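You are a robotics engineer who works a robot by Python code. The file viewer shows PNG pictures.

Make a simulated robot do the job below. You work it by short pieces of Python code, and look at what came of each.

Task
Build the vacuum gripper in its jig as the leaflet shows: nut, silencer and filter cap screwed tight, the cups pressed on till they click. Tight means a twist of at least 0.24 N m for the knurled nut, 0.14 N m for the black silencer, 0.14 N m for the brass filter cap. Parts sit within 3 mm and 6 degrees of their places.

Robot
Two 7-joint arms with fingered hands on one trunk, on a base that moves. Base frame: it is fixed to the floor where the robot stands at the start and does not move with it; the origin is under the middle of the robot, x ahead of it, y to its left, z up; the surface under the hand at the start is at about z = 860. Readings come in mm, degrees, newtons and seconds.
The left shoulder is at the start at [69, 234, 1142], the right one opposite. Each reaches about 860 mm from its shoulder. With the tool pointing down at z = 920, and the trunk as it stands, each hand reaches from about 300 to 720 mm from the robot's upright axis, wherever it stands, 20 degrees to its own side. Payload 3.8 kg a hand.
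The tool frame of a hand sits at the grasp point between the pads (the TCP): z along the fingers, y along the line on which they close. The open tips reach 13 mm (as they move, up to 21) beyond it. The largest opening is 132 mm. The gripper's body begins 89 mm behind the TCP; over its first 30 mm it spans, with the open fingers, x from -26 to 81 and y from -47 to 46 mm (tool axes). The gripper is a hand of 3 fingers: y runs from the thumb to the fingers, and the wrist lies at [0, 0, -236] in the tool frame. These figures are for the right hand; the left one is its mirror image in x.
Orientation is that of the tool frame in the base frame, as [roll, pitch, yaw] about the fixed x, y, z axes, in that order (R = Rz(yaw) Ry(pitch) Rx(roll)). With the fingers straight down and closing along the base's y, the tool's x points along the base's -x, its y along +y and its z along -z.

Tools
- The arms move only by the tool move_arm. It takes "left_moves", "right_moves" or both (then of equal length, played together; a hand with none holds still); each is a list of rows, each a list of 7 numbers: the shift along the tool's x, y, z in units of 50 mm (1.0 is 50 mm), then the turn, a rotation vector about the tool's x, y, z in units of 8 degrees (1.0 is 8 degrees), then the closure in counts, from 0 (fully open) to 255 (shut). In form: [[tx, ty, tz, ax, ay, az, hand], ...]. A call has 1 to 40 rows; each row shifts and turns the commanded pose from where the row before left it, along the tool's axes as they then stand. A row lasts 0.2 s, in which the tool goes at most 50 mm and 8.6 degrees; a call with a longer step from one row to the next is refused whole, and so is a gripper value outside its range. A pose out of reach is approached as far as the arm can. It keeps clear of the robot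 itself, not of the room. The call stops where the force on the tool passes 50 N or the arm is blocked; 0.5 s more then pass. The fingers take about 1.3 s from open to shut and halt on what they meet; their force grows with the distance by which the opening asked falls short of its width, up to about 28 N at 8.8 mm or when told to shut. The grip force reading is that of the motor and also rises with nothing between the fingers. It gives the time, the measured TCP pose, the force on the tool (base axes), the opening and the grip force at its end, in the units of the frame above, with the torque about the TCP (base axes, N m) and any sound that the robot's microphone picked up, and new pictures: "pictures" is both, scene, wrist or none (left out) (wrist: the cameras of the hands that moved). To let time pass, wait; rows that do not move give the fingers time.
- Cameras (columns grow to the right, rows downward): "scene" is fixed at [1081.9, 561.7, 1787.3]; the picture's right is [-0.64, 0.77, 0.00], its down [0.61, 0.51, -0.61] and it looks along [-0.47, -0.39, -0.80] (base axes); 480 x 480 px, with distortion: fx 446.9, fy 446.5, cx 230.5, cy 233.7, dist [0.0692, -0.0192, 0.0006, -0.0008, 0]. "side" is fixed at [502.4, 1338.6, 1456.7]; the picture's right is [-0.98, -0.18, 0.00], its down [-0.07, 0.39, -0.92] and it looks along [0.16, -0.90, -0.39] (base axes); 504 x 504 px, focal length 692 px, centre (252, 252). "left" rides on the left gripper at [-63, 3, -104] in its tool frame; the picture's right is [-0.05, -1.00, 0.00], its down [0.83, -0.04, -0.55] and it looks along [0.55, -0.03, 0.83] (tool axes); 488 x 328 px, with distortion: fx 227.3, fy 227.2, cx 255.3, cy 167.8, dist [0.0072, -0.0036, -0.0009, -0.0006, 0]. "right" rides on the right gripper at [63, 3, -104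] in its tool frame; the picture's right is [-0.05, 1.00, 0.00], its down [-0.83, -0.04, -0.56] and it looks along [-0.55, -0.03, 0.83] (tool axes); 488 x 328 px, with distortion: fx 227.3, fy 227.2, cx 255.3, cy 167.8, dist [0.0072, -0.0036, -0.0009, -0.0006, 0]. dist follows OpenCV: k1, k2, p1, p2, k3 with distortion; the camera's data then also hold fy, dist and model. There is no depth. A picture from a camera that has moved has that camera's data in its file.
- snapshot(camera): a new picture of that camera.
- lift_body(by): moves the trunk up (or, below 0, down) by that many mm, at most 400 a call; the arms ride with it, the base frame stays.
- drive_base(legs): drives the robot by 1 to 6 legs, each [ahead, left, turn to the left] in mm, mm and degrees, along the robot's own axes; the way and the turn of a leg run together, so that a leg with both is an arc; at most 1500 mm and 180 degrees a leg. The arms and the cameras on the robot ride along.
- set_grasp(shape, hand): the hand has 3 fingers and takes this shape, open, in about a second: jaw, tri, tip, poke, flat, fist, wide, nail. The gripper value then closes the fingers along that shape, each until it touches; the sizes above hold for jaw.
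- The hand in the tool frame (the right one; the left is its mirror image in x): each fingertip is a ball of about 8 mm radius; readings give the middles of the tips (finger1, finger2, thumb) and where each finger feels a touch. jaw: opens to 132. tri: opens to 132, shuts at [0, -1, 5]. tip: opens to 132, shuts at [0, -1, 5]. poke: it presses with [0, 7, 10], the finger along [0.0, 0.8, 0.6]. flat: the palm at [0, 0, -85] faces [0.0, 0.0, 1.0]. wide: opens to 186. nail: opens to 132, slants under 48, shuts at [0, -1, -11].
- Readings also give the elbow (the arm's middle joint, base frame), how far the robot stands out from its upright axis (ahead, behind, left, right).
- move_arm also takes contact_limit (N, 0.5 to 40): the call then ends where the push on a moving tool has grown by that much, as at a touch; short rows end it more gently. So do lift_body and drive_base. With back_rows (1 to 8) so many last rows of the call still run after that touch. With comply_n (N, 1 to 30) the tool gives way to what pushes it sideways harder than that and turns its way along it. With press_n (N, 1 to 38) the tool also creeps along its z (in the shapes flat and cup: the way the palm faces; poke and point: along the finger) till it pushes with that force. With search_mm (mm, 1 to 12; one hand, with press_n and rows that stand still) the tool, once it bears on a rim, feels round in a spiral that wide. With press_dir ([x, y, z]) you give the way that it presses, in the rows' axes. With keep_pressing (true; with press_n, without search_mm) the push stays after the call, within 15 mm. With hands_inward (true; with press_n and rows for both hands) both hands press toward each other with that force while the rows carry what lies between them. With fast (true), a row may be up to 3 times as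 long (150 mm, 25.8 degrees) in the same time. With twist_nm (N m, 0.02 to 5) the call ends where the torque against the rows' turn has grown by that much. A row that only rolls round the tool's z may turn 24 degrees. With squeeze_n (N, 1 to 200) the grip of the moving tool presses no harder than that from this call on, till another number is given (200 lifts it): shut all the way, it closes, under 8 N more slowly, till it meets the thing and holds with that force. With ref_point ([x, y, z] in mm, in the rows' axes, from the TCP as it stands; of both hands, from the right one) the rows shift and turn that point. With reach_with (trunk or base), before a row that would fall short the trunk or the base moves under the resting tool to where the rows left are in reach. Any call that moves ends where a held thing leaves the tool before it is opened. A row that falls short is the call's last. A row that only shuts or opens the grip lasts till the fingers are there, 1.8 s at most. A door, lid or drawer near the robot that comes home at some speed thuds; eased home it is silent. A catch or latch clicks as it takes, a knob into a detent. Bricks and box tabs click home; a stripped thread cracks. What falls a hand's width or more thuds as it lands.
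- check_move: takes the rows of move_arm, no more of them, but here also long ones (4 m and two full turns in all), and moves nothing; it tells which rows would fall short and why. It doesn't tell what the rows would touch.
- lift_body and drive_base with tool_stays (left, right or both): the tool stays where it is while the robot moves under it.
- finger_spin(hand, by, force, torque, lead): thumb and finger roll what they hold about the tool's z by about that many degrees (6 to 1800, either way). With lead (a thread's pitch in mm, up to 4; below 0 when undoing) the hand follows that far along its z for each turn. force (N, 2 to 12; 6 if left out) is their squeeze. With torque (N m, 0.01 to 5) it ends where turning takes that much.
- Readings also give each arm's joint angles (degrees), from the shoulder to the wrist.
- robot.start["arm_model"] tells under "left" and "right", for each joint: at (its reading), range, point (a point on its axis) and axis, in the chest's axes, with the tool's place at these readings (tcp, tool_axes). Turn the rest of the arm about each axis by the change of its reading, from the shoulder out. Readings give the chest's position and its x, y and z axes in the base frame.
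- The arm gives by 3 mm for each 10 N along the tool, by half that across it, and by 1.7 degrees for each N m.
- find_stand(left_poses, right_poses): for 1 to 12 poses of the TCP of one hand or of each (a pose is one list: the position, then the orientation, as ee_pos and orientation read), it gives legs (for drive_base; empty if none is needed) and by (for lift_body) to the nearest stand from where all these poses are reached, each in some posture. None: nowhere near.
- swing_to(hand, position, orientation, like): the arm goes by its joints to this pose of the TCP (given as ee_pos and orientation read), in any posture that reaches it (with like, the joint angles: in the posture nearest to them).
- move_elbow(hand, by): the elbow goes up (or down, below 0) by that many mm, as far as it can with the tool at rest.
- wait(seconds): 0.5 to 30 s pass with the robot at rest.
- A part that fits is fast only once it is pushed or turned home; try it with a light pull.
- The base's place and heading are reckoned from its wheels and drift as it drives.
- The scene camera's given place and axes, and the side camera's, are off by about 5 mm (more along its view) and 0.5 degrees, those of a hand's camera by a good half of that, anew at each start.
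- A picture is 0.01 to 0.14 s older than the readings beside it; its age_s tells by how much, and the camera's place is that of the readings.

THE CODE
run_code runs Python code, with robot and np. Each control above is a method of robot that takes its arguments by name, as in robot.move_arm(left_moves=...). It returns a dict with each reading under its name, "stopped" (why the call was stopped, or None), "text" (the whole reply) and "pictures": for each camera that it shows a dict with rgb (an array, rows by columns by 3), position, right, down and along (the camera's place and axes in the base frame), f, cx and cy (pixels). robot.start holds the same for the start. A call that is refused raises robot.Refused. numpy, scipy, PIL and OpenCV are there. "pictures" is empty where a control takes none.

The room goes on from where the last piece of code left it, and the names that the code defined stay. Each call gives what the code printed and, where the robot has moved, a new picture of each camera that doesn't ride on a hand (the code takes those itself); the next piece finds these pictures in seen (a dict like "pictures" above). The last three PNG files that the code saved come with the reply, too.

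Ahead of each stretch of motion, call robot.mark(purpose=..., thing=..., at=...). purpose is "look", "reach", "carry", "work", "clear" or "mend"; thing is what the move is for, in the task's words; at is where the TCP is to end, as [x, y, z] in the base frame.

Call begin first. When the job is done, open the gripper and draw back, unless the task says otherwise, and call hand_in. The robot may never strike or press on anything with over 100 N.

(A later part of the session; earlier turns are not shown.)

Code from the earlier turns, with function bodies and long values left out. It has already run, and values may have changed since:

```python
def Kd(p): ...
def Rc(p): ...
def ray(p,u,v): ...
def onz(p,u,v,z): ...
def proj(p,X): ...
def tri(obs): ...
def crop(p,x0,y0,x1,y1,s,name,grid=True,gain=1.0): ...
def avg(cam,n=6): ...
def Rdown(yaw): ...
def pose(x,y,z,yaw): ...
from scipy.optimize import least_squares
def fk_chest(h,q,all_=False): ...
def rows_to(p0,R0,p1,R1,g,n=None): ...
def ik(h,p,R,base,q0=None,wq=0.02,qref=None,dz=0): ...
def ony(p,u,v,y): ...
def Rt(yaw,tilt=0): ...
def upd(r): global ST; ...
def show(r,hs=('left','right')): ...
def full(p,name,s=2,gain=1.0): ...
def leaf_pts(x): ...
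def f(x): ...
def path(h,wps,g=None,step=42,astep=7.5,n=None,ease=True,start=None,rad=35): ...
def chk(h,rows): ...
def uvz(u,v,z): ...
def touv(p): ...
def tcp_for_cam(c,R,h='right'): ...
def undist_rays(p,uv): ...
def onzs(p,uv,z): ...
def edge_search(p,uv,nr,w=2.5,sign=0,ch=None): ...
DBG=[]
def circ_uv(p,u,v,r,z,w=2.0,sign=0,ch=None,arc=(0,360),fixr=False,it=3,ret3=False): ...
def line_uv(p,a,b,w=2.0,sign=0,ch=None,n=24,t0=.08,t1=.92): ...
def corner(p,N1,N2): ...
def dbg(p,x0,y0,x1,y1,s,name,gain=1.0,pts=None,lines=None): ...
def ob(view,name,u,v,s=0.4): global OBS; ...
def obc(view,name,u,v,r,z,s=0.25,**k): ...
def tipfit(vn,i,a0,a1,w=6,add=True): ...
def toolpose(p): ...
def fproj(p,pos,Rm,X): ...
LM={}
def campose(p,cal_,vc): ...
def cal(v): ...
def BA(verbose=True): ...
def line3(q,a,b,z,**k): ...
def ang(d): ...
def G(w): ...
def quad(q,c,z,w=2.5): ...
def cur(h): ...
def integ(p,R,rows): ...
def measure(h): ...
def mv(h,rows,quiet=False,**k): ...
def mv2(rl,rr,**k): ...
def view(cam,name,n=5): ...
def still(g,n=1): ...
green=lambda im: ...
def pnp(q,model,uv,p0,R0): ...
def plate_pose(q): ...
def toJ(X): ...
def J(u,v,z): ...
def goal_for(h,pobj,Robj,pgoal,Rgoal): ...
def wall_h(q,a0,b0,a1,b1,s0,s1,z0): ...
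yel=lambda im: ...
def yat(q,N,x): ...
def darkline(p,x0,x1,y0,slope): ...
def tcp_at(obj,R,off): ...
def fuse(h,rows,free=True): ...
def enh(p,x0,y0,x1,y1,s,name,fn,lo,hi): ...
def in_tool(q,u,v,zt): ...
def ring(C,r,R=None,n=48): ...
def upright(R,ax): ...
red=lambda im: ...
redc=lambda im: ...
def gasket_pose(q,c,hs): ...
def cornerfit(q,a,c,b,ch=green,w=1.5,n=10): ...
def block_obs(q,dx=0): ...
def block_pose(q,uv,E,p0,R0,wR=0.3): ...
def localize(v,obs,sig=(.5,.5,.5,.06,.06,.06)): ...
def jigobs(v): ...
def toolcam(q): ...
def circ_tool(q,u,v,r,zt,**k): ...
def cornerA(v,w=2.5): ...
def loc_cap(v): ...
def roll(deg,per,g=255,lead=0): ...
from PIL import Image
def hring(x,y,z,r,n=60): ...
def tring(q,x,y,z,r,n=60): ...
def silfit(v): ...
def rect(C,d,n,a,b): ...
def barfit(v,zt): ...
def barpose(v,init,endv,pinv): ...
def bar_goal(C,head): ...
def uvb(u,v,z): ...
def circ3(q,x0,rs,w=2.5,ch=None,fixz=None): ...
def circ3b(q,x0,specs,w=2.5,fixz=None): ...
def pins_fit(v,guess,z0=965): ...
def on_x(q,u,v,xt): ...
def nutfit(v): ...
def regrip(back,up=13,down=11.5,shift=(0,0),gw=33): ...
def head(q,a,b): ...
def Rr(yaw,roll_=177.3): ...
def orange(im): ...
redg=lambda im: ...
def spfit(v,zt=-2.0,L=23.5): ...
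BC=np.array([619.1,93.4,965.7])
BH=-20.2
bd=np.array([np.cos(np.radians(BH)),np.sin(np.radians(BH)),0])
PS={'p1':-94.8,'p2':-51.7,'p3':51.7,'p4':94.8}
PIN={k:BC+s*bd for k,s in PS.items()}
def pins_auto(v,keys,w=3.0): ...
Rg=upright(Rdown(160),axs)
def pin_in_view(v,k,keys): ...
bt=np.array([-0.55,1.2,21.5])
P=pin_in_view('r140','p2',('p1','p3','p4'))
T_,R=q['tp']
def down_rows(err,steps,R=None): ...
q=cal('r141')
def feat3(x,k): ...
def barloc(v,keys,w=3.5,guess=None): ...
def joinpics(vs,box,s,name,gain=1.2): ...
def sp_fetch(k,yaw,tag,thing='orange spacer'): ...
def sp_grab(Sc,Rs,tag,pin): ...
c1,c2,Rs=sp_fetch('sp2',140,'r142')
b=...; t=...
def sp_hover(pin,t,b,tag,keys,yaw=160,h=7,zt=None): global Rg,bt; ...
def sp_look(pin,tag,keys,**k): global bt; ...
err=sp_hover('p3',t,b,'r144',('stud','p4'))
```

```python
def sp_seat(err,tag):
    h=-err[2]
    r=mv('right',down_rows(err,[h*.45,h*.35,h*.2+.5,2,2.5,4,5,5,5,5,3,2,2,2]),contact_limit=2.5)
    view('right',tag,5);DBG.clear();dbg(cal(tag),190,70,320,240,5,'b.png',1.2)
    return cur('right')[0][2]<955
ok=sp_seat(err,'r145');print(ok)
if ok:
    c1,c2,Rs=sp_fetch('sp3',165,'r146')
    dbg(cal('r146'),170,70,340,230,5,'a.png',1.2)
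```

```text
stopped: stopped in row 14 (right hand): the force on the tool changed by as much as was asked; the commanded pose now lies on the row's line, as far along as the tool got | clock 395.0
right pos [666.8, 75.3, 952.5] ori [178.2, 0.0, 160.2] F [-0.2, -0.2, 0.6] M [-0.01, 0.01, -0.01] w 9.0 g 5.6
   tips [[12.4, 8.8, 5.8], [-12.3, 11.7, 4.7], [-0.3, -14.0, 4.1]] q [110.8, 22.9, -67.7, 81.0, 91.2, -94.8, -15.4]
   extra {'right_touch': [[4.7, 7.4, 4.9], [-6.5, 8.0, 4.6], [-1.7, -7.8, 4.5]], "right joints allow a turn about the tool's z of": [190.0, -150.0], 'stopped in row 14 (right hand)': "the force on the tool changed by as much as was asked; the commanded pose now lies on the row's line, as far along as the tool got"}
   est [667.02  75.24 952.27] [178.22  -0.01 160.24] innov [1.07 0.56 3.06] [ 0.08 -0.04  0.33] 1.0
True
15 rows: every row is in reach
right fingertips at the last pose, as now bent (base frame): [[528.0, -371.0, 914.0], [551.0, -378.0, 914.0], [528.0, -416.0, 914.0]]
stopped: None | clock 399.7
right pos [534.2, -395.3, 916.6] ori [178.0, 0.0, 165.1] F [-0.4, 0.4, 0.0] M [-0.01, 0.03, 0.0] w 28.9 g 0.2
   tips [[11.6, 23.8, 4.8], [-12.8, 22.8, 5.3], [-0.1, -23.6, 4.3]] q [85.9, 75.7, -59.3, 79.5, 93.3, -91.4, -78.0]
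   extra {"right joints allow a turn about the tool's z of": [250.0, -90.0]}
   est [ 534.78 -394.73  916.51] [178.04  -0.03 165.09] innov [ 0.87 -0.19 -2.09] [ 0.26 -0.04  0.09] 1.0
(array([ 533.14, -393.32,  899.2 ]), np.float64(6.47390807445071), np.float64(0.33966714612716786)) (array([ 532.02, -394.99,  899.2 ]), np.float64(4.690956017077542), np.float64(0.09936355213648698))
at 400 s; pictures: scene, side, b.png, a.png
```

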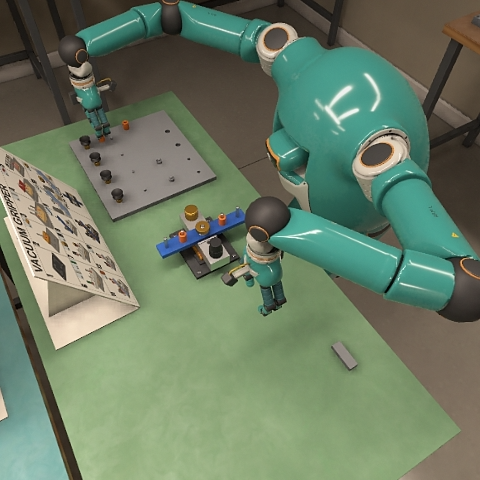

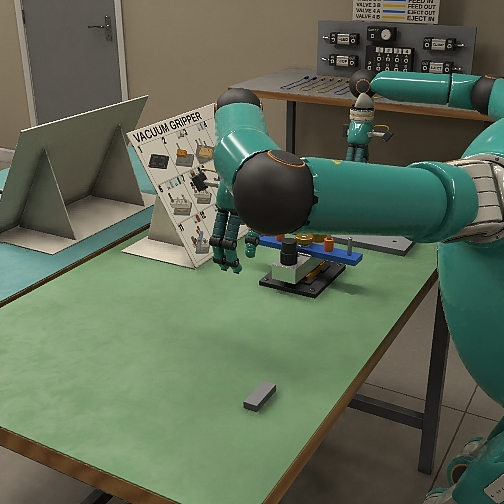

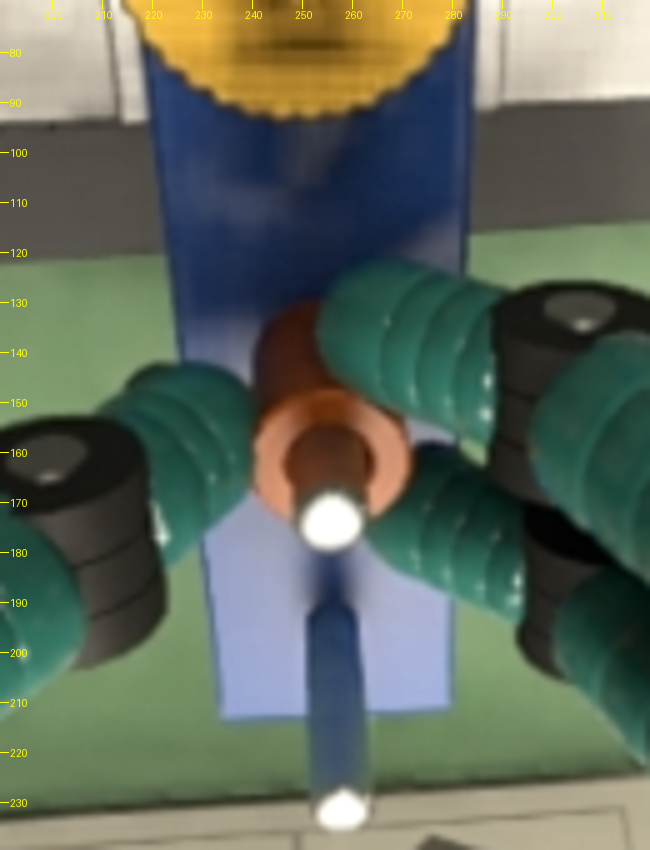

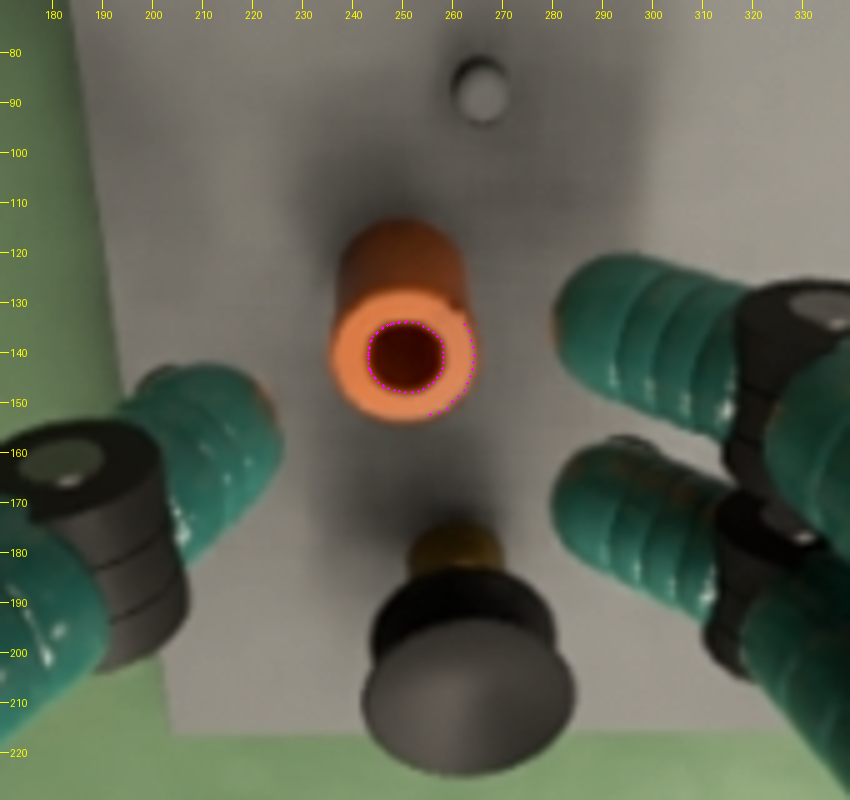

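```python
t,b,ax=sp_grab(c2,Rs,'r147','p4')
dbg(cal('r147'),205,95,305,195,7,'b.png',1.2)
if abs(t[0])<2.5 and abs(np.degrees(ax[1])+1.7)<3 and abs(np.degrees(ax[0]))<3:
    err=sp_hover('p4',t,b,'r148',('p3',))
```

```text
stopped: None | clock 402.7
right pos [530.2, -397.4, 898.6] ori [178.7, 0.1, 165.1] F [-0.1, -0.2, 0.1] M [0.0, 0.02, 0.02] w 7.5 g 4.4
   tips [[12.3, 10.7, 4.5], [-12.4, 11.2, 5.1], [-0.2, -12.8, 3.8]] q [83.9, 75.8, -59.7, 80.3, 92.0, -89.3, -77.8]
   extra {'left_mean force': [0.05, -0.1, -0.03], 'right_mean force': [0.0, 0.15, 0.19], 'right_touch': [[7.4, 7.0, 5.0], [-6.4, 7.2, 5.1], [-0.1, -5.9, 4.9]], "right joints allow a turn about the tool's z of": [250.0, -90.0]}
   est [ 530.84 -397.16  898.21] [178.56   0.06 165.07] innov [-0.39 -0.14  0.64] [-0.17  0.    0.04] 0.35
r147 top [ 0.85  2.73 -2.  ] 4.71 bottom [ 0.95  2.02 21.5 ] lean x,y deg [ 0.3 -1.7]
16 rows: every row is in reach
right fingertips at the last pose, as now bent (base frame): [[703.0, 73.0, 992.0], [725.0, 65.0, 991.0], [706.0, 46.0, 992.0]]
stopped: None | clock 407.3
right pos [710.3, 59.9, 995.4] ori [178.0, 0.0, 160.2] F [0.1, -0.2, 0.6] M [0.01, 0.0, -0.01] w 8.4 g 6.4
   tips [[12.1, 10.9, 5.5], [-12.4, 11.2, 5.1], [0.2, -12.4, 3.7]] q [115.6, 19.7, -65.5, 65.5, 92.6, -98.3, -25.7]
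   extra {'right_touch': [[7.1, 7.1, 5.5], [-6.5, 7.6, 5.2], [0.0, -5.4, 4.3]], "right joints allow a turn about the tool's z of": [200.0, -140.0]}
   est [710.59  59.11 995.66] [178.    -0.03 160.11] innov [2.65 1.24 1.54] [ 0.18 -0.28  0.1 ] 1.0
r148 top [ 0.66  2.7  -2.  ] 4.72 bottom [ 0.63  1.79 21.5 ] lean x,y deg [-0.1 -2.2]
r148 bar [620.59  93.81 965.7  -20.2 ] res [-0.  0.  0.  0.]
err [-1.48 -0.57 -8.54]
at 407 s; pictures: scene, side, b.png, a.png
```

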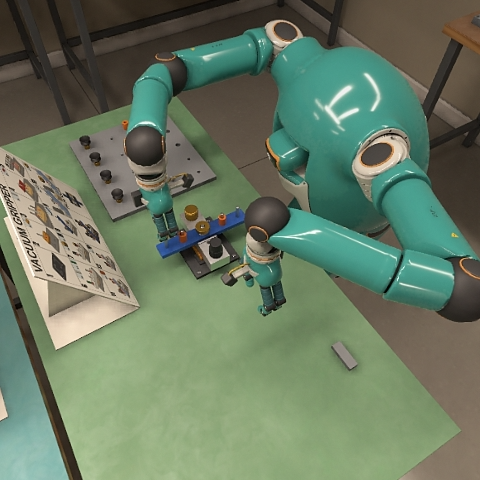

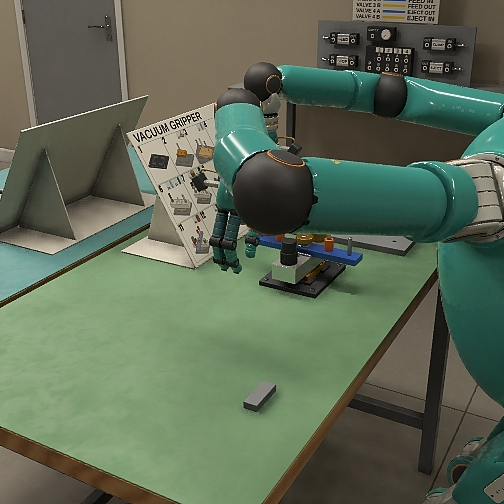

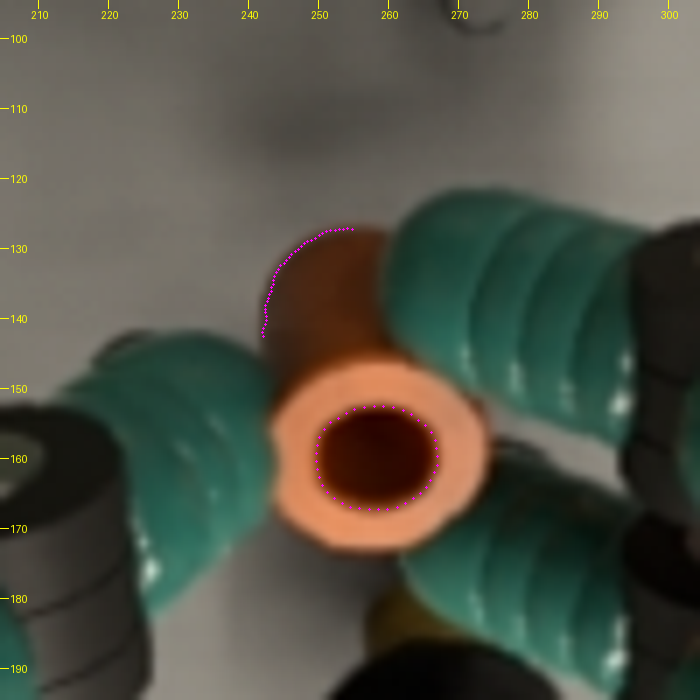

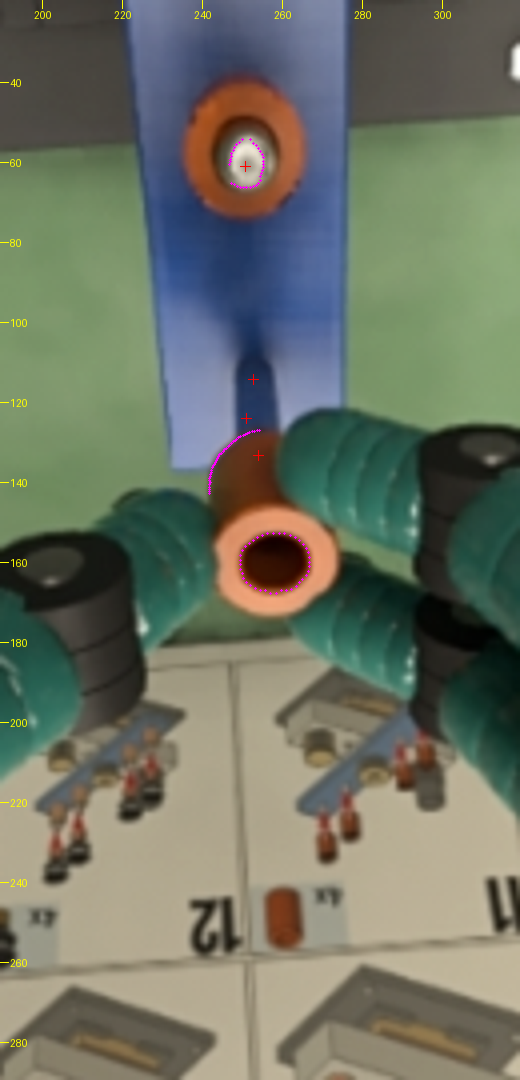

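```python
r=mv('right',down_rows(err,[2.8,2.7]),quiet=True)
err=sp_look('p4','r149',('p3',))
if np.linalg.norm(err[:2])<1.0:
    h=-err[2]
    r=mv('right',down_rows(err,[h*.5,h*.5+.5,2,2.5,4,5,5,5,5,3,2,2,2]),contact_limit=2.5)
    view('right','r150',5);DBG.clear();dbg(cal('r150'),190,70,320,240,5,'b.png',1.2)
```

```text
r149 top [ 0.66  2.67 -2.  ] 4.73 bottom [ 0.7   1.98 21.5 ] lean x,y deg [ 0.1 -1.7]
r149 bar [619.8   94.57 965.7  -20.2 ] res [0. 0. 0. 0.]
err [-0.31  1.   -2.83]
at 408 s; pictures: scene, side, a.png
```

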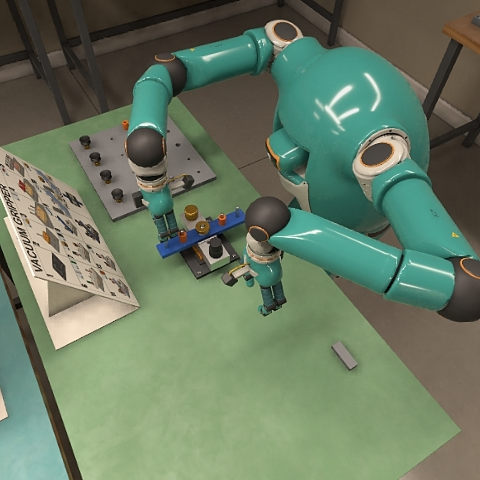

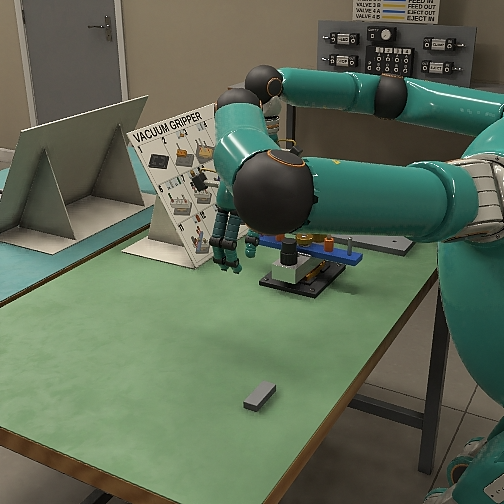

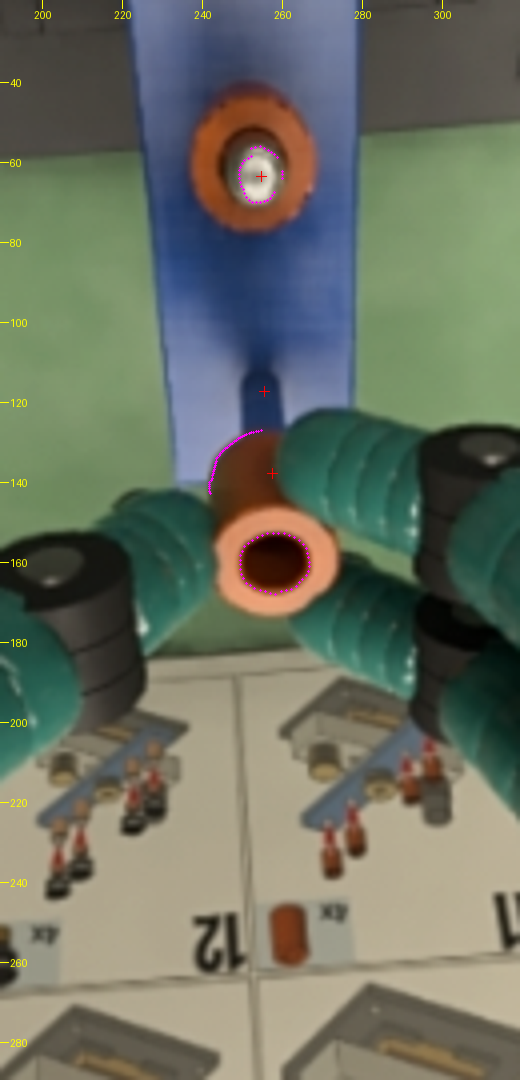

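```python
def pin_side(v,P,z0,z1,r=4.0):
    """lateral offset (along tool y) of a vertical pin from its two silhouette edges"""
    q=cal(v);n=np.cross(P-q['position'],[0,0,1]);n/=np.linalg.norm(n);n*=np.sign(n@q['right']);out=[]
    for sg in(-1,1):
        X=np.array([[P[0],P[1],z] for z in np.linspace(z0,z1,8)])+sg*r*n
        uv=proj(q,X);e,s=edge_search(q,uv,np.tile([1.,0],(8,1)),2.5,0,None);DBG.append((id(q['rgb']),e))
        sc=1/(proj(q,X+n)-uv)[:,0];out.append(np.median((e[:,0]-uv[:,0])*sc))
    print('side offsets',np.round(out,2));return n*np.mean(out)
q=cal('r149');x=barloc('r149',('p3',));P=feat3(x,'p4');DBG.clear()
dl=pin_side('r149',P,935,946);err2=err+dl;print(err2)
dbg(q,235,100,280,145,14,'a.png',1.5)
if np.linalg.norm(err2[:2])<1.1:
    h=-err2[2]
    r=mv('right',down_rows(err2,[h*.5,h*.5+.5,2,2.5,4,5,5,5,5,3,2,2,2]),contact_limit=2.5)
    view('right','r150',5);DBG.clear();dbg(cal('r150'),190,70,320,240,5,'b.png',1.2)
```

```text
r149 bar [619.8   94.57 965.7  -20.2 ] res [0. 0. 0. 0.]
side offsets [-0.67 -0.99]
[-0.55  0.21 -2.83]
stopped: stopped in row 13 (right hand): the force on the tool changed by as much as was asked; the commanded pose now lies on the row's line, as far along as the tool got | clock 411.2
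right pos [706.6, 57.8, 952.6] ori [178.2, -0.2, 159.8] F [0.1, 0.1, 0.8] M [-0.02, -0.05, 0.02] w 7.8 g 4.6
   tips [[12.1, 10.9, 5.5], [-12.4, 11.2, 5.1], [0.0, -13.6, 3.9]] q [111.3, 19.5, -67.0, 68.0, 89.7, -95.3, -24.5]
   extra {'right_touch': [[7.3, 7.3, 5.2], [-7.1, 8.2, 5.7], [-0.2, -6.4, 4.4]], "right joints allow a turn about the tool's z of": [190.0, -140.0], 'stopped in row 13 (right hand)': "the force on the tool changed by as much as was asked; the commanded pose now lies on the row's line, as far along as the tool got"}
   est [707.44  57.63 952.35] [178.21  -0.23 159.79] innov [-0.65 -0.66  3.23] [-0.18  0.23 -0.27] 1.0
at 411 s; pictures: scene, side, a.png, b.png
```

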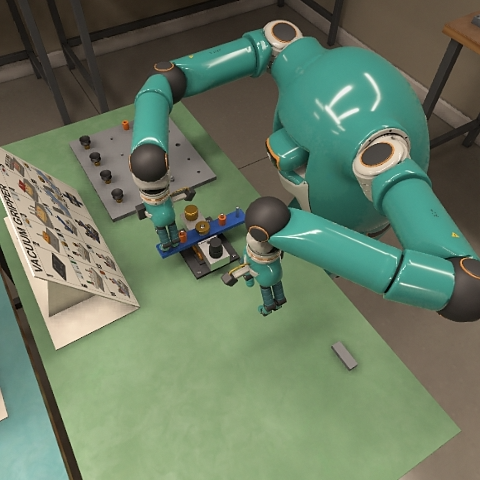

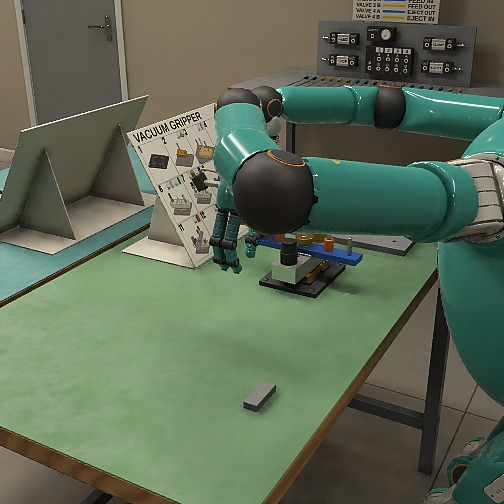

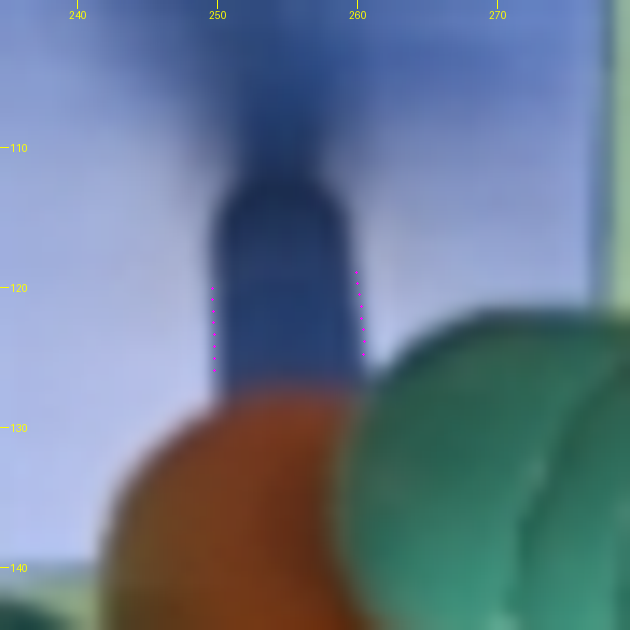

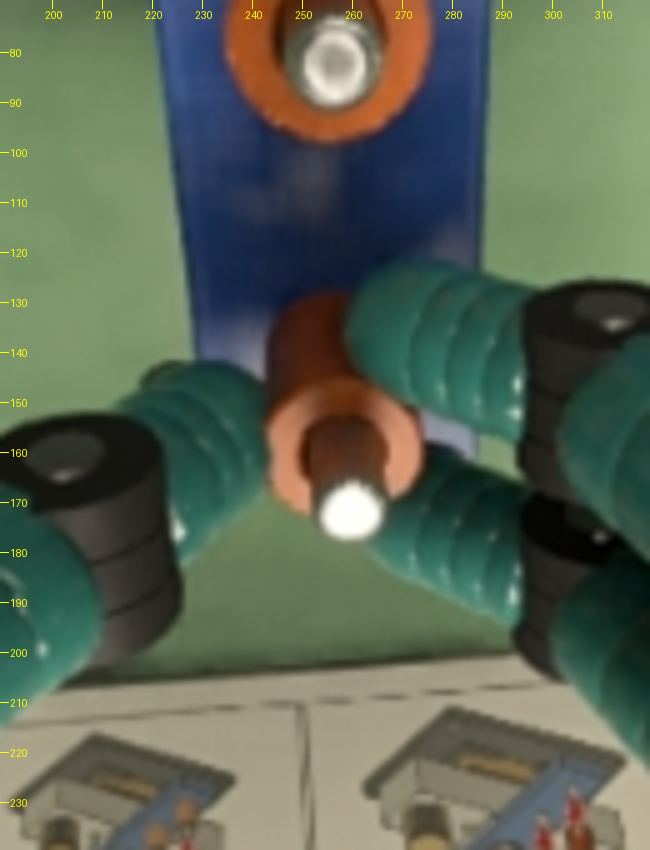

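```python
c1,c2,Rs=sp_fetch('sp4',160,'r151')
q=cal('r151');c3=circ_uv(q,*proj(q,c2)[0],8.6,899.2,w=2,ret3=True);print(c3)
if np.linalg.norm(c3[0]-c2)<0.6 and np.linalg.norm(c2-LM['sp4'])<5:
    t,b,ax=sp_grab(c2,Rs,'r152','p1')
    joinpics(['r151','r152'],(205,95,305,195),6,'b.png')
    if abs(t[0])<2.5 and abs(np.degrees(ax[1])+1.7)<3 and abs(np.degrees(ax[0]))<3:
        err=sp_hover('p1',t,b,'r153',('p2','p3','p4'))
else: dbg(q,170,70,340,230,5,'a.png',1.2)
```

```text
16 rows: every row is in reach
right fingertips at the last pose, as now bent (base frame): [[443.0, -361.0, 914.0], [466.0, -370.0, 914.0], [440.0, -405.0, 914.0]]
stopped: None | clock 416.0
right pos [446.4, -386.5, 919.7] ori [178.2, -0.2, 159.8] F [-0.8, -0.1, -0.7] M [0.02, 0.0, -0.01] w 30.0 g 0.0
   tips [[12.2, 22.6, 5.1], [-12.0, 22.7, 4.6], [0.0, -23.7, 3.6]] q [78.1, 92.8, -57.2, 98.8, 99.3, -85.8, -70.1]
   extra {"right joints allow a turn about the tool's z of": [240.0, -100.0]}
   est [ 446.74 -386.2   919.64] [178.21  -0.17 159.78] innov [-0.4  -2.48  1.03] [ 0.14  0.13 -0.22] 1.0
(array([ 448.12, -380.53,  899.2 ]), np.float64(8.604906730851766), np.float64(0.1832197615413556)) (array([ 448.02, -380.81,  899.2 ]), np.float64(4.764956492303502), np.float64(0.10801592021668474))
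(array([ 448.11, -380.52,  899.2 ]), np.float64(8.606337217977982), np.float64(0.18909336176172506))
stopped: None | clock 418.7
right pos [448.4, -381.8, 897.3] ori [178.2, -0.2, 160.3] F [-0.2, 0.7, -0.1] M [-0.02, 0.0, -0.01] w 7.8 g 4.1
   tips [[11.8, 11.2, 5.8], [-11.7, 13.3, 4.8], [-0.6, -12.8, 4.0]] q [76.0, 91.5, -57.9, 99.4, 97.6, -83.1, -69.6]
   extra {'left_mean force': [-0.03, 0.1, 0.16], 'right_mean force': [-0.1, 0.06, 0.05], 'right_touch': [[7.4, 7.4, 5.1], [-7.6, 9.3, 5.8], [0.1, -4.7, 4.0]], "right joints allow a turn about the tool's z of": [240.0, -100.0]}
   est [ 448.16 -381.79  897.43] [178.24  -0.11 160.21] innov [0.45 0.62 0.03] [0.06 0.04 0.13] 0.35
r152 top [-0.94  2.76 -2.  ] 4.93 bottom [-1.62  1.84 21.5 ] lean x,y deg [-1.7 -2.2]
17 rows: every row is in reach
right fingertips at the last pose, as now bent (base frame): [[521.0, 139.0, 990.0], [544.0, 133.0, 989.0], [524.0, 113.0, 990.0]]
stopped: None | clock 423.5
right pos [526.4, 123.9, 992.9] ori [177.8, -2.1, 160.3] F [-0.1, 0.3, -0.3] M [0.04, 0.0, 0.03] w 8.5 g 4.1
   tips [[11.9, 9.8, 5.2], [-11.7, 13.3, 4.8], [-0.6, -12.8, 4.0]] q [114.5, 27.5, -64.3, 110.0, 101.5, -94.9, 11.6]
   extra {'right_touch': [[7.0, 6.3, 4.5], [-7.0, 9.4, 5.2], [-0.5, -4.8, 3.9]], "right joints allow a turn about the tool's z of": [200.0, -180.0]}
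   est [527.09 124.58 993.44] [177.84  -2.1  160.19] innov [-1.3   0.68 -0.81] [-0.09 -0.01  0.17] 0.9
r153 top [-1.36  2.81 -2.  ] 4.84 bottom [-1.57  2.49 21.5 ] lean x,y deg [-0.5 -0.8]
r153 bar [618.19  93.41 965.26 -20.36] res [-0.1 -0.2 -0.3 -0.1  0.6  0.7 -0.7 -0.7]
err [ 0.18 -0.95 -6.73]
at 423 s; pictures: scene, side, b.png, a.png
```

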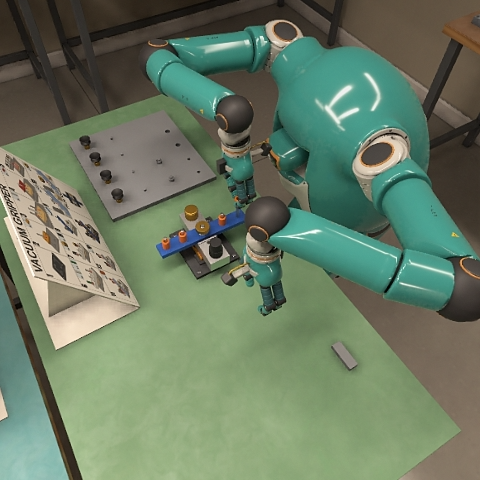

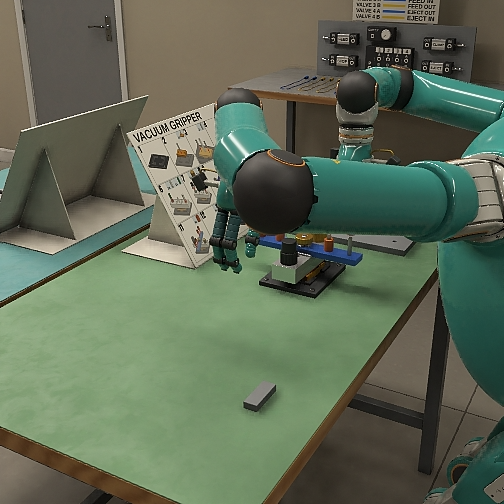

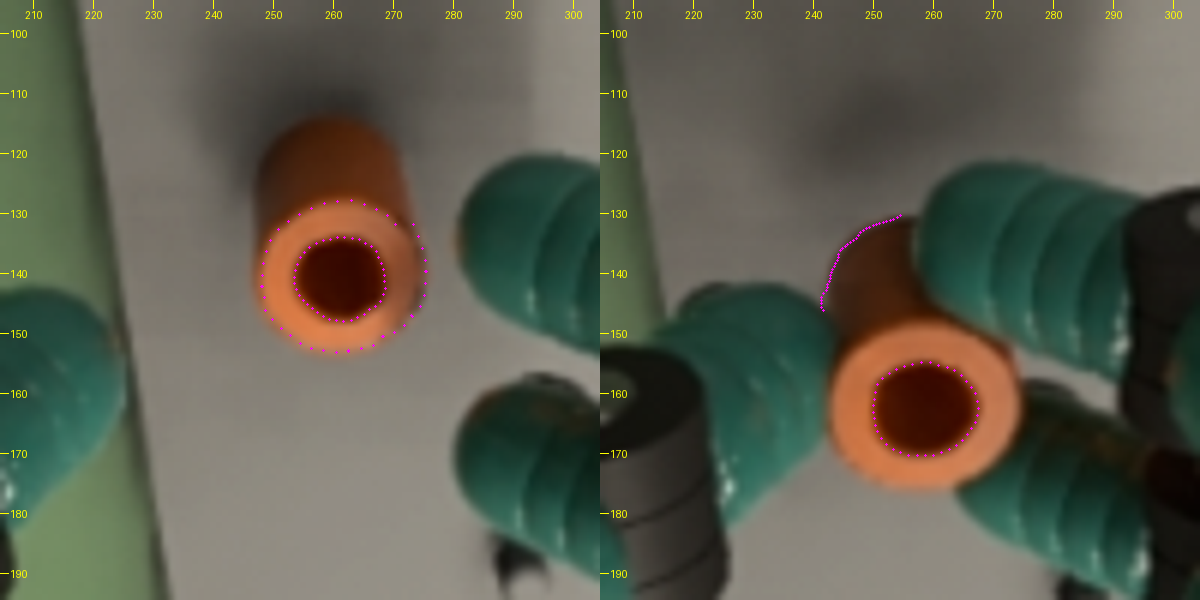

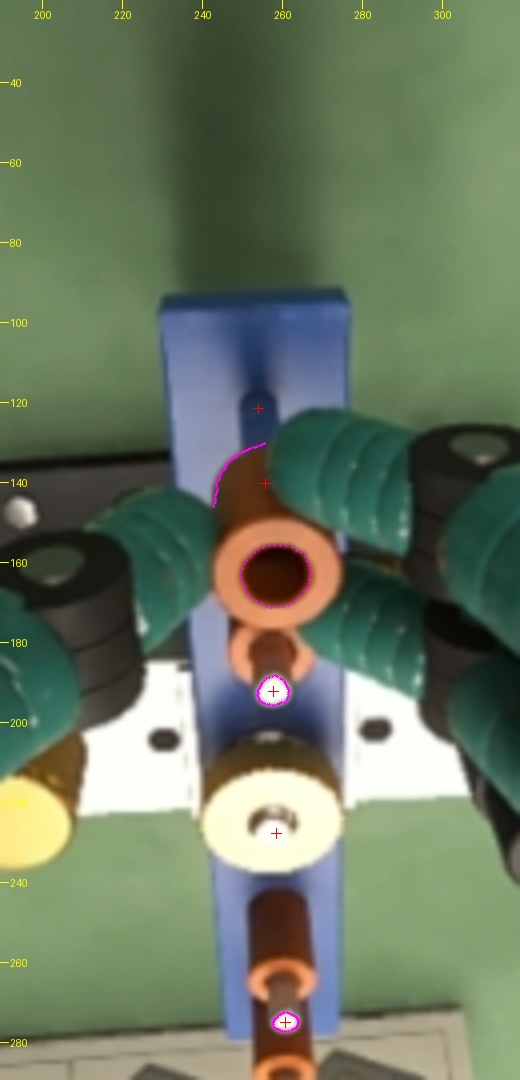

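```python
q=cal('r153');T_,R=q['tp'];P=T_+R.apply(bt)+err
axs=np.array([-0.012,-0.017,1]);axs/=np.linalg.norm(axs);Rg=upright(Rdown(160),axs)
r=mv('right',path('right',[(tcp_at(P+[0,0,3],Rg,bt),Rg)],n=2),quiet=True)
err=sp_look('p1','r154',('p2','p3','p4'))
q=cal('r154');T_,R=q['tp'];P=T_+R.apply(bt)+err;dl=pin_side('r154',P,933,940)
if np.linalg.norm(err[:2])<1.1 and np.linalg.norm(dl)<0.6:
    h=-err[2]
    r=mv('right',down_rows(err+dl/2,[h*.5,h*.5+.5,2,2.5,4,5,5,5,5,3,2,2,2]),contact_limit=2.5)
    view('right','r155',5);DBG.clear();dbg(cal('r155'),190,70,320,300,4,'b.png',1.2)
```

```text
r154 top [-1.38  2.8  -2.  ] 4.85 bottom [-1.67  2.43 21.5 ] lean x,y deg [-0.7 -0.9]
r154 bar [618.77  94.05 966.05 -20.4 ] res [-0.2  0.3  0.1 -1.1  0.2  0.2  0.6 -0.8]
err [-1.01  0.44 -4.04]
side offsets [ 0.3  -0.26]
at 424 s; pictures: scene, side, a.png
```

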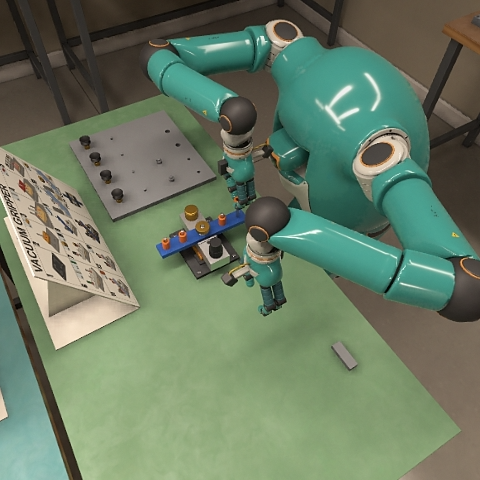

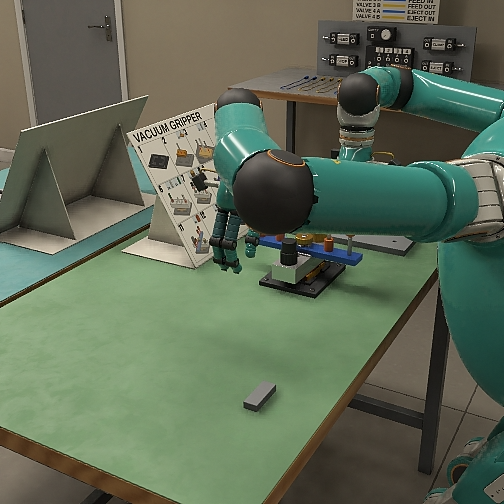

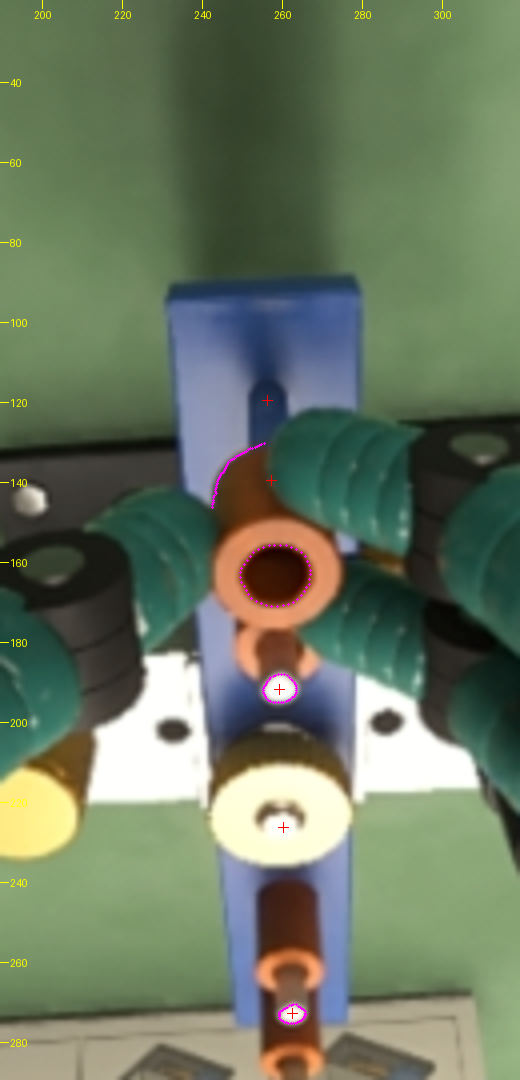

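```python
h=-err[2]
r=mv('right',down_rows(err,[h*.35,h*.35,h*.3+.5,2,2.5,4,5,5,5,5,3,2,2,2]),contact_limit=2.5)
view('right','r155',5);DBG.clear();dbg(cal('r155'),190,70,320,328,4,'b.png',1.2)
ims=[]
for v,k in (('r146','cup4'),('r64','cup1'),('r92','cup2'),('r128','cup1')):
    q=cal(v);u,w=proj(q,LM[k]-[0,0,15])[0].round().astype(int);u=int(np.clip(u,36,451));w=int(np.clip(w,40,287))
    crop(q,u-32,w-40,u+32,w+40,6,'a.png',gain=1.8);ims.append(Image.open('a.png').copy())
W=Image.new('RGB',(sum(i.width for i in ims),ims[0].height));x=0
for i in ims: W.paste(i,(x,0));x+=i.width
W.save('a.png')
```

```text
stopped: stopped in row 14 (right hand): the force on the tool changed by as much as was asked; the commanded pose now lies on the row's line, as far along as the tool got | clock 427.6
right pos [527.1, 124.2, 950.6] ori [179.1, -0.6, 159.8] F [1.7, -0.7, 1.0] M [0.03, 0.01, 0.0] w 7.7 g 6.6
   tips [[11.9, 9.8, 5.2], [-11.7, 13.3, 4.8], [0.3, -11.9, 3.4]] q [111.5, 25.9, -68.7, 111.8, 95.7, -92.8, 13.3]
   extra {'right_touch': [[6.5, 7.6, 4.4], [-8.8, 9.1, 5.3], [0.1, -5.3, 3.6]], "right joints allow a turn about the tool's z of": [160.0, -180.0], 'stopped in row 14 (right hand)': "the force on the tool changed by as much as was asked; the commanded pose now lies on the row's line, as far along as the tool got"}
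   est [527.71 124.66 950.52] [179.05  -0.66 159.81] innov [ 0.31 -0.41  0.99] [0.08 0.06 0.01] 1.0
at 428 s; pictures: scene, side, b.png, a.png
```

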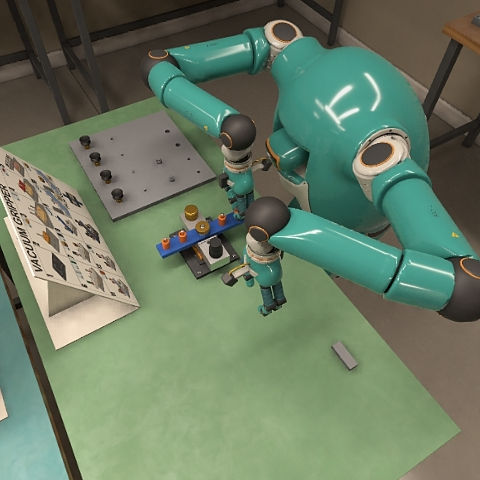

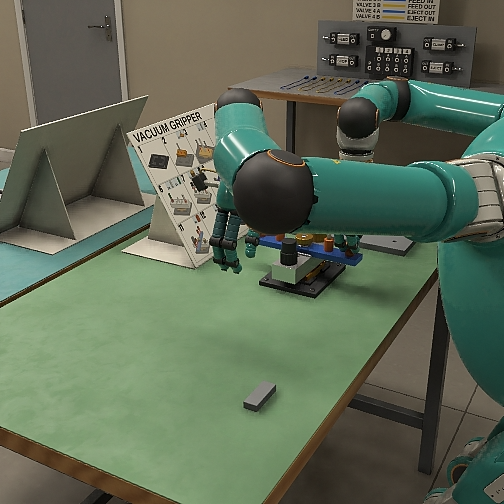

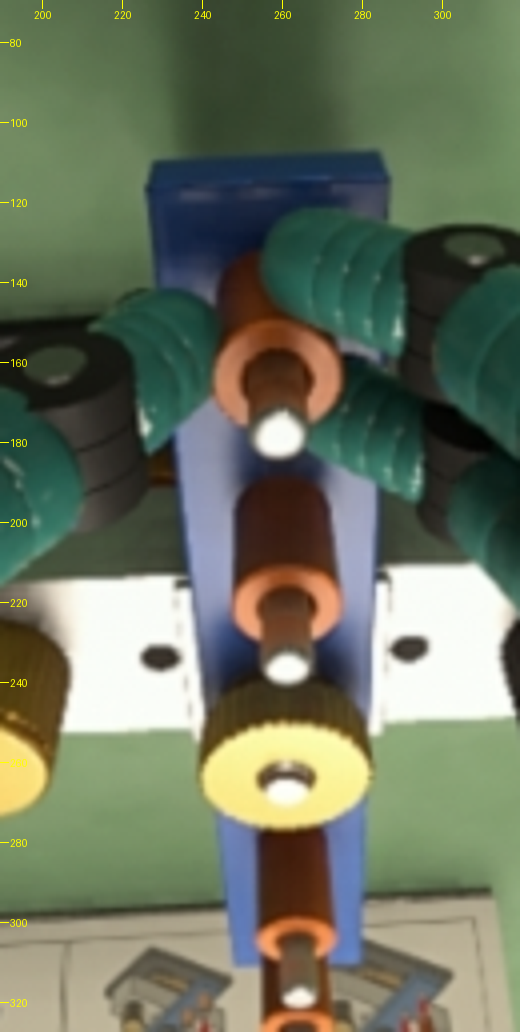

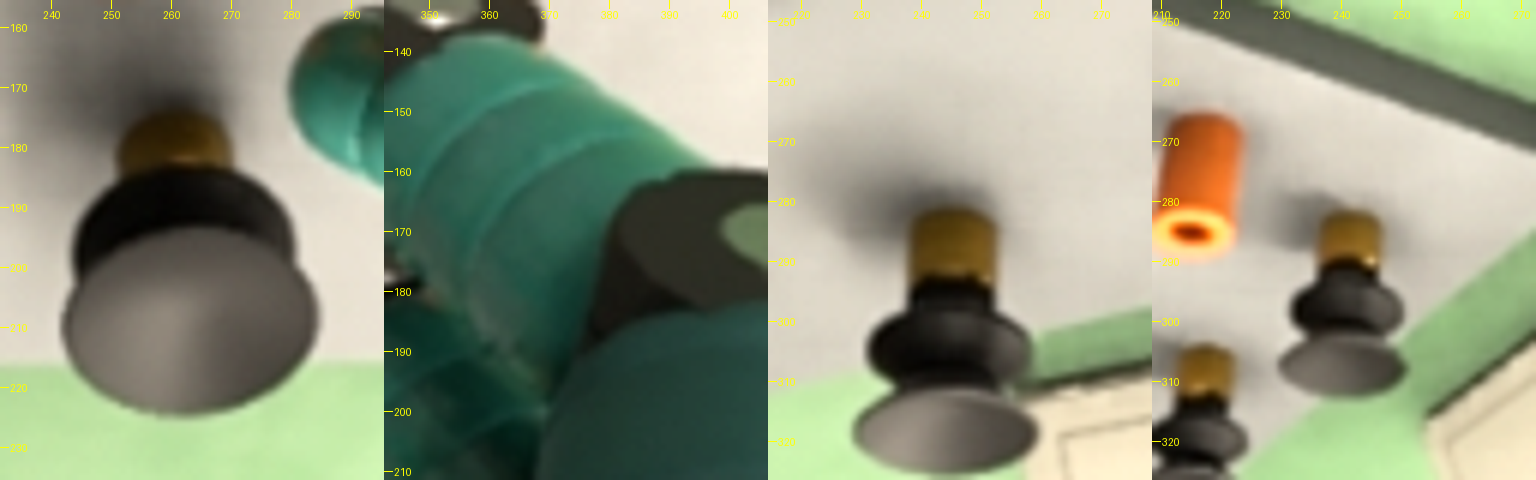

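```python
def cupsil(v,k,box,s,name,prof,C=None):
    q=cal(v);C=LM[k] if C is None else C;DBG.clear()
    dbg(q,*box,s,name,2.0,lines=[proj(q,hring(C[0],C[1],z,r)) for z,r in prof])
prof=[(875.5,7.5),(887,7.5),(896.5,13.5),(908.5,15)]
cupsil('r92','cup2',(220,270,270,328),14,'a.png',prof)
cupsil('r64','cup2',(205,222,250,280),14,'b.png',prof)
cupsil('r146','cup4',(235,165,292,232),12,'c.png',prof,C=LM['cup4']+[-2.4,-2.4,0])
```

```text
at 428 s; pictures: a.png, b.png, c.png
```

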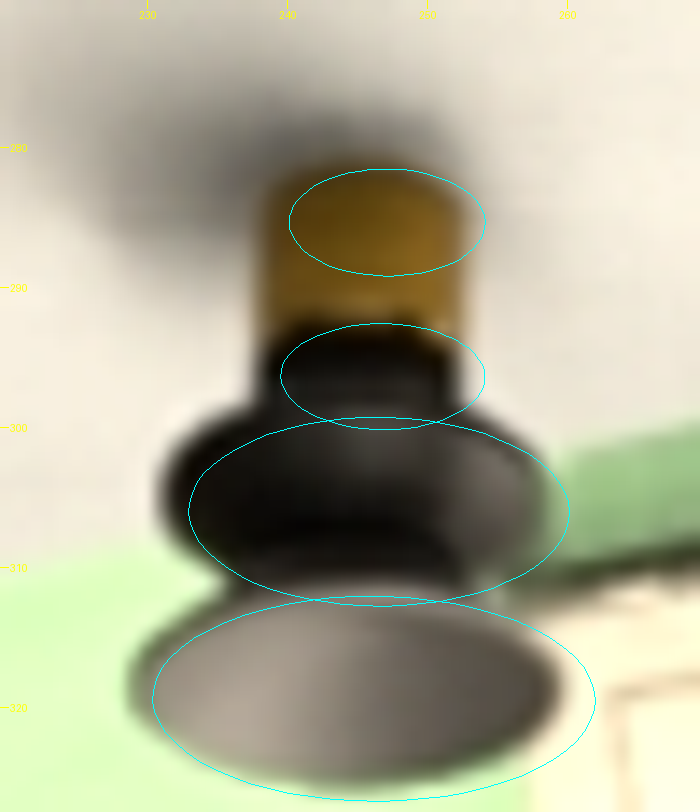

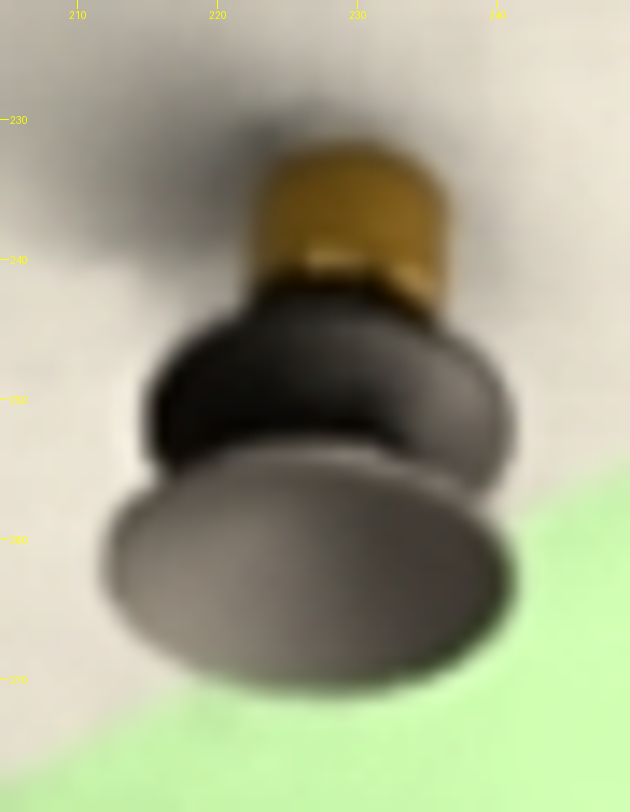

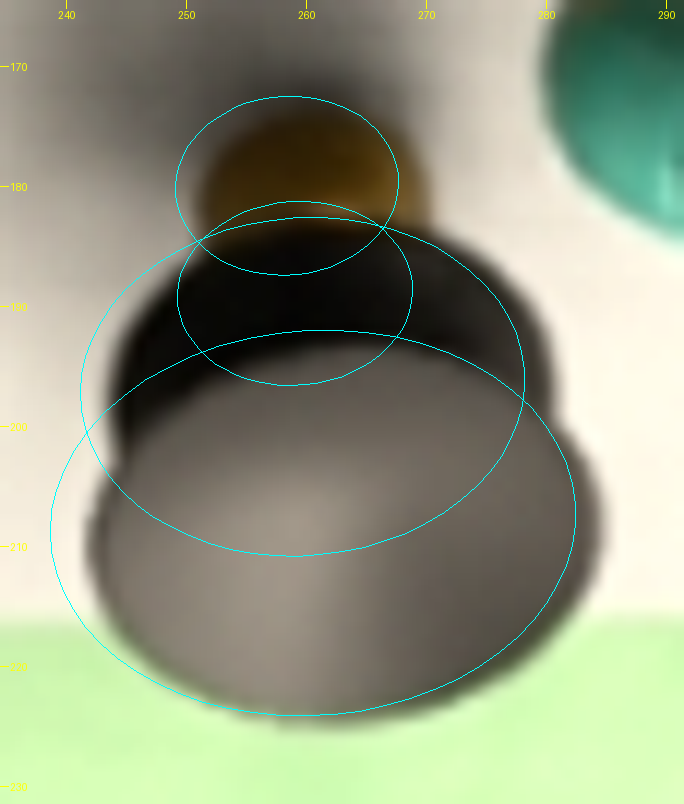

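```python
import inspect
print(PIN, BC, BH, bd)
print(cur('right'), cur('left'))
```

```text
{'p1': array([530.13, 126.13, 965.7 ]), 'p2': array([570.58, 111.25, 965.7 ]), 'p3': array([667.62,  75.55, 965.7 ]), 'p4': array([708.07,  60.67, 965.7 ])} [619.1  93.4 965.7] -20.2 [ 0.94 -0.35  0.  ]
(array([527.71, 124.66, 950.52]), Rotation.from_matrix(array([[-0.94,  0.35, -0.01],
                            [ 0.35,  0.94,  0.02],
                            [ 0.01,  0.02, -1.  ]]))) (array([700.36, 320.69, 997.42]), Rotation.from_matrix(array([[-0.94,  0.34, -0.01],
                            [ 0.34,  0.94, -0.  ],
                            [ 0.  , -0.01, -1.  ]])))
at 428 s; pictures: none, as the robot has not moved
```

```python
print(LM)
ps=robot.snapshot(camera='scene'); print(ps.keys())
```

```text
{'bh': array([670.05, 312.43, 872.45]), 'cap': array([ 556.2 , -275.32,  901.74]), 'cup1': array([ 659.53, -173.83,  908.5 ]), 'cup2': array([ 633.3 , -249.47,  908.5 ]), 'cup3': array([ 607.52, -325.43,  908.49]), 'cup4': array([ 581.28, -400.88,  908.5 ]), 'd1': array([ 421.16, -145.11,  894.8 ]), 'd2': array([440.57, -88.68, 894.76]), 'g1': array([627.25, 483.57, 875.89]), 'g2': array([636.36, 509.91, 875.82]), 'g3': array([645.52, 536.44, 875.83]), 'green': array([ 398.12, -211.72,  910.74]), 'jA': array([538.73,  42.11, 870.7 ]), 'jB': array([587.47, 182.57, 870.68]), 'jC': array([700.04, 143.91, 870.61]), 'jD': array([651.14,   3.34, 870.67]), 'nut': array([ 455.22, -321.31,  890.8 ]), 'p1': array([580.01, 341.1 , 907.31]), 'p2': array([621.09, 328.06, 907.31]), 'p3': array([719.59, 296.63, 907.4 ]), 'p4': array([760.46, 283.41, 907.39]), 'sil': array([ 556.7 , -192.15,  920.01]), 'sp1': array([ 565.48, -133.48,  899.16]), 'sp2': array([ 619.06, -142.58,  899.16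]), 'sp3': array([ 534.41, -392.65,  899.16]), 'sp4': array([ 447.81, -381.88,  899.16]), 'washer': array([ 513.01, -124.08,  885.74]), 'wbk': array([930.63, 226.82, 897.76]), 'wbr': array([1042.53,  163.96,  897.77]), 'wh': array([986.71, 195.57, 890.54]), 'white': array([ 375.87, -277.59,  910.52]), 'yA': array([837.28, 374.48, 873.83]), 'yB': array([837.02, 318.77, 873.86]), 'yC': array([757.04, 318.99, 873.86]), 'yD': array([757.08, 374.65, 873.84]), 'yh1': array([825.25, 346.65, 873.85]), 'yh2': array([769.13, 346.83, 873.84]), 'ystud': array([797.28, 346.74, 941.07]), 'PC': array([633.17,  45.91, 884.76]), 'PhL': array([629.05, 119.33, 884.74]), 'PhR': array([610.83,  66.48, 884.78]), 'PA': array([606.71, 139.73, 884.75]), 'Pst': array([619.96,  92.85, 951.68]), 'PB': array([659.39, 121.37, 884.71]), 'PD': array([580.27,  64.43, 884.76]), 'wA': array([924.09, 259.07, 890.51]), 'wB': array([899.82, 215.2 , 890.52]), 'wd1': array([1011.23,  181.91,  890.53]), 'wd2': array([962.14, 209.14, 890.52]), 'BdR': array([611.48,  66.75, 918.18]), 'PL': array([641.65, 153.81, 925.32]), 'PR': array([599.81,  33.14, 925.33]), 'bA': array([616.15,   4.7 , 918.18]), 'bB': array([569.35,  20.82, 918.17]), 'bC': array([671.86, 164.89, 918.17]), 'bD': array([625.08, 181.22, 918.17])}
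dict_keys(['stopped', 'text', 'taken', 'pictures'])
at 428 s; pictures: none, as the robot has not moved
```

```python
view('scene','s200',4); view('side','d200',4); view('left','l200',4)
DBG.clear()
dbg(cal('s200'),90,90,330,330,4,'a.png',1.1)
dbg(cal('d200'),150,120,400,330,4,'b.png',1.1)
dbg(cal('l200'),0,0,488,328,2,'c.png',1.1)
```

```text
at 428 s; pictures: a.png, b.png, c.png
```

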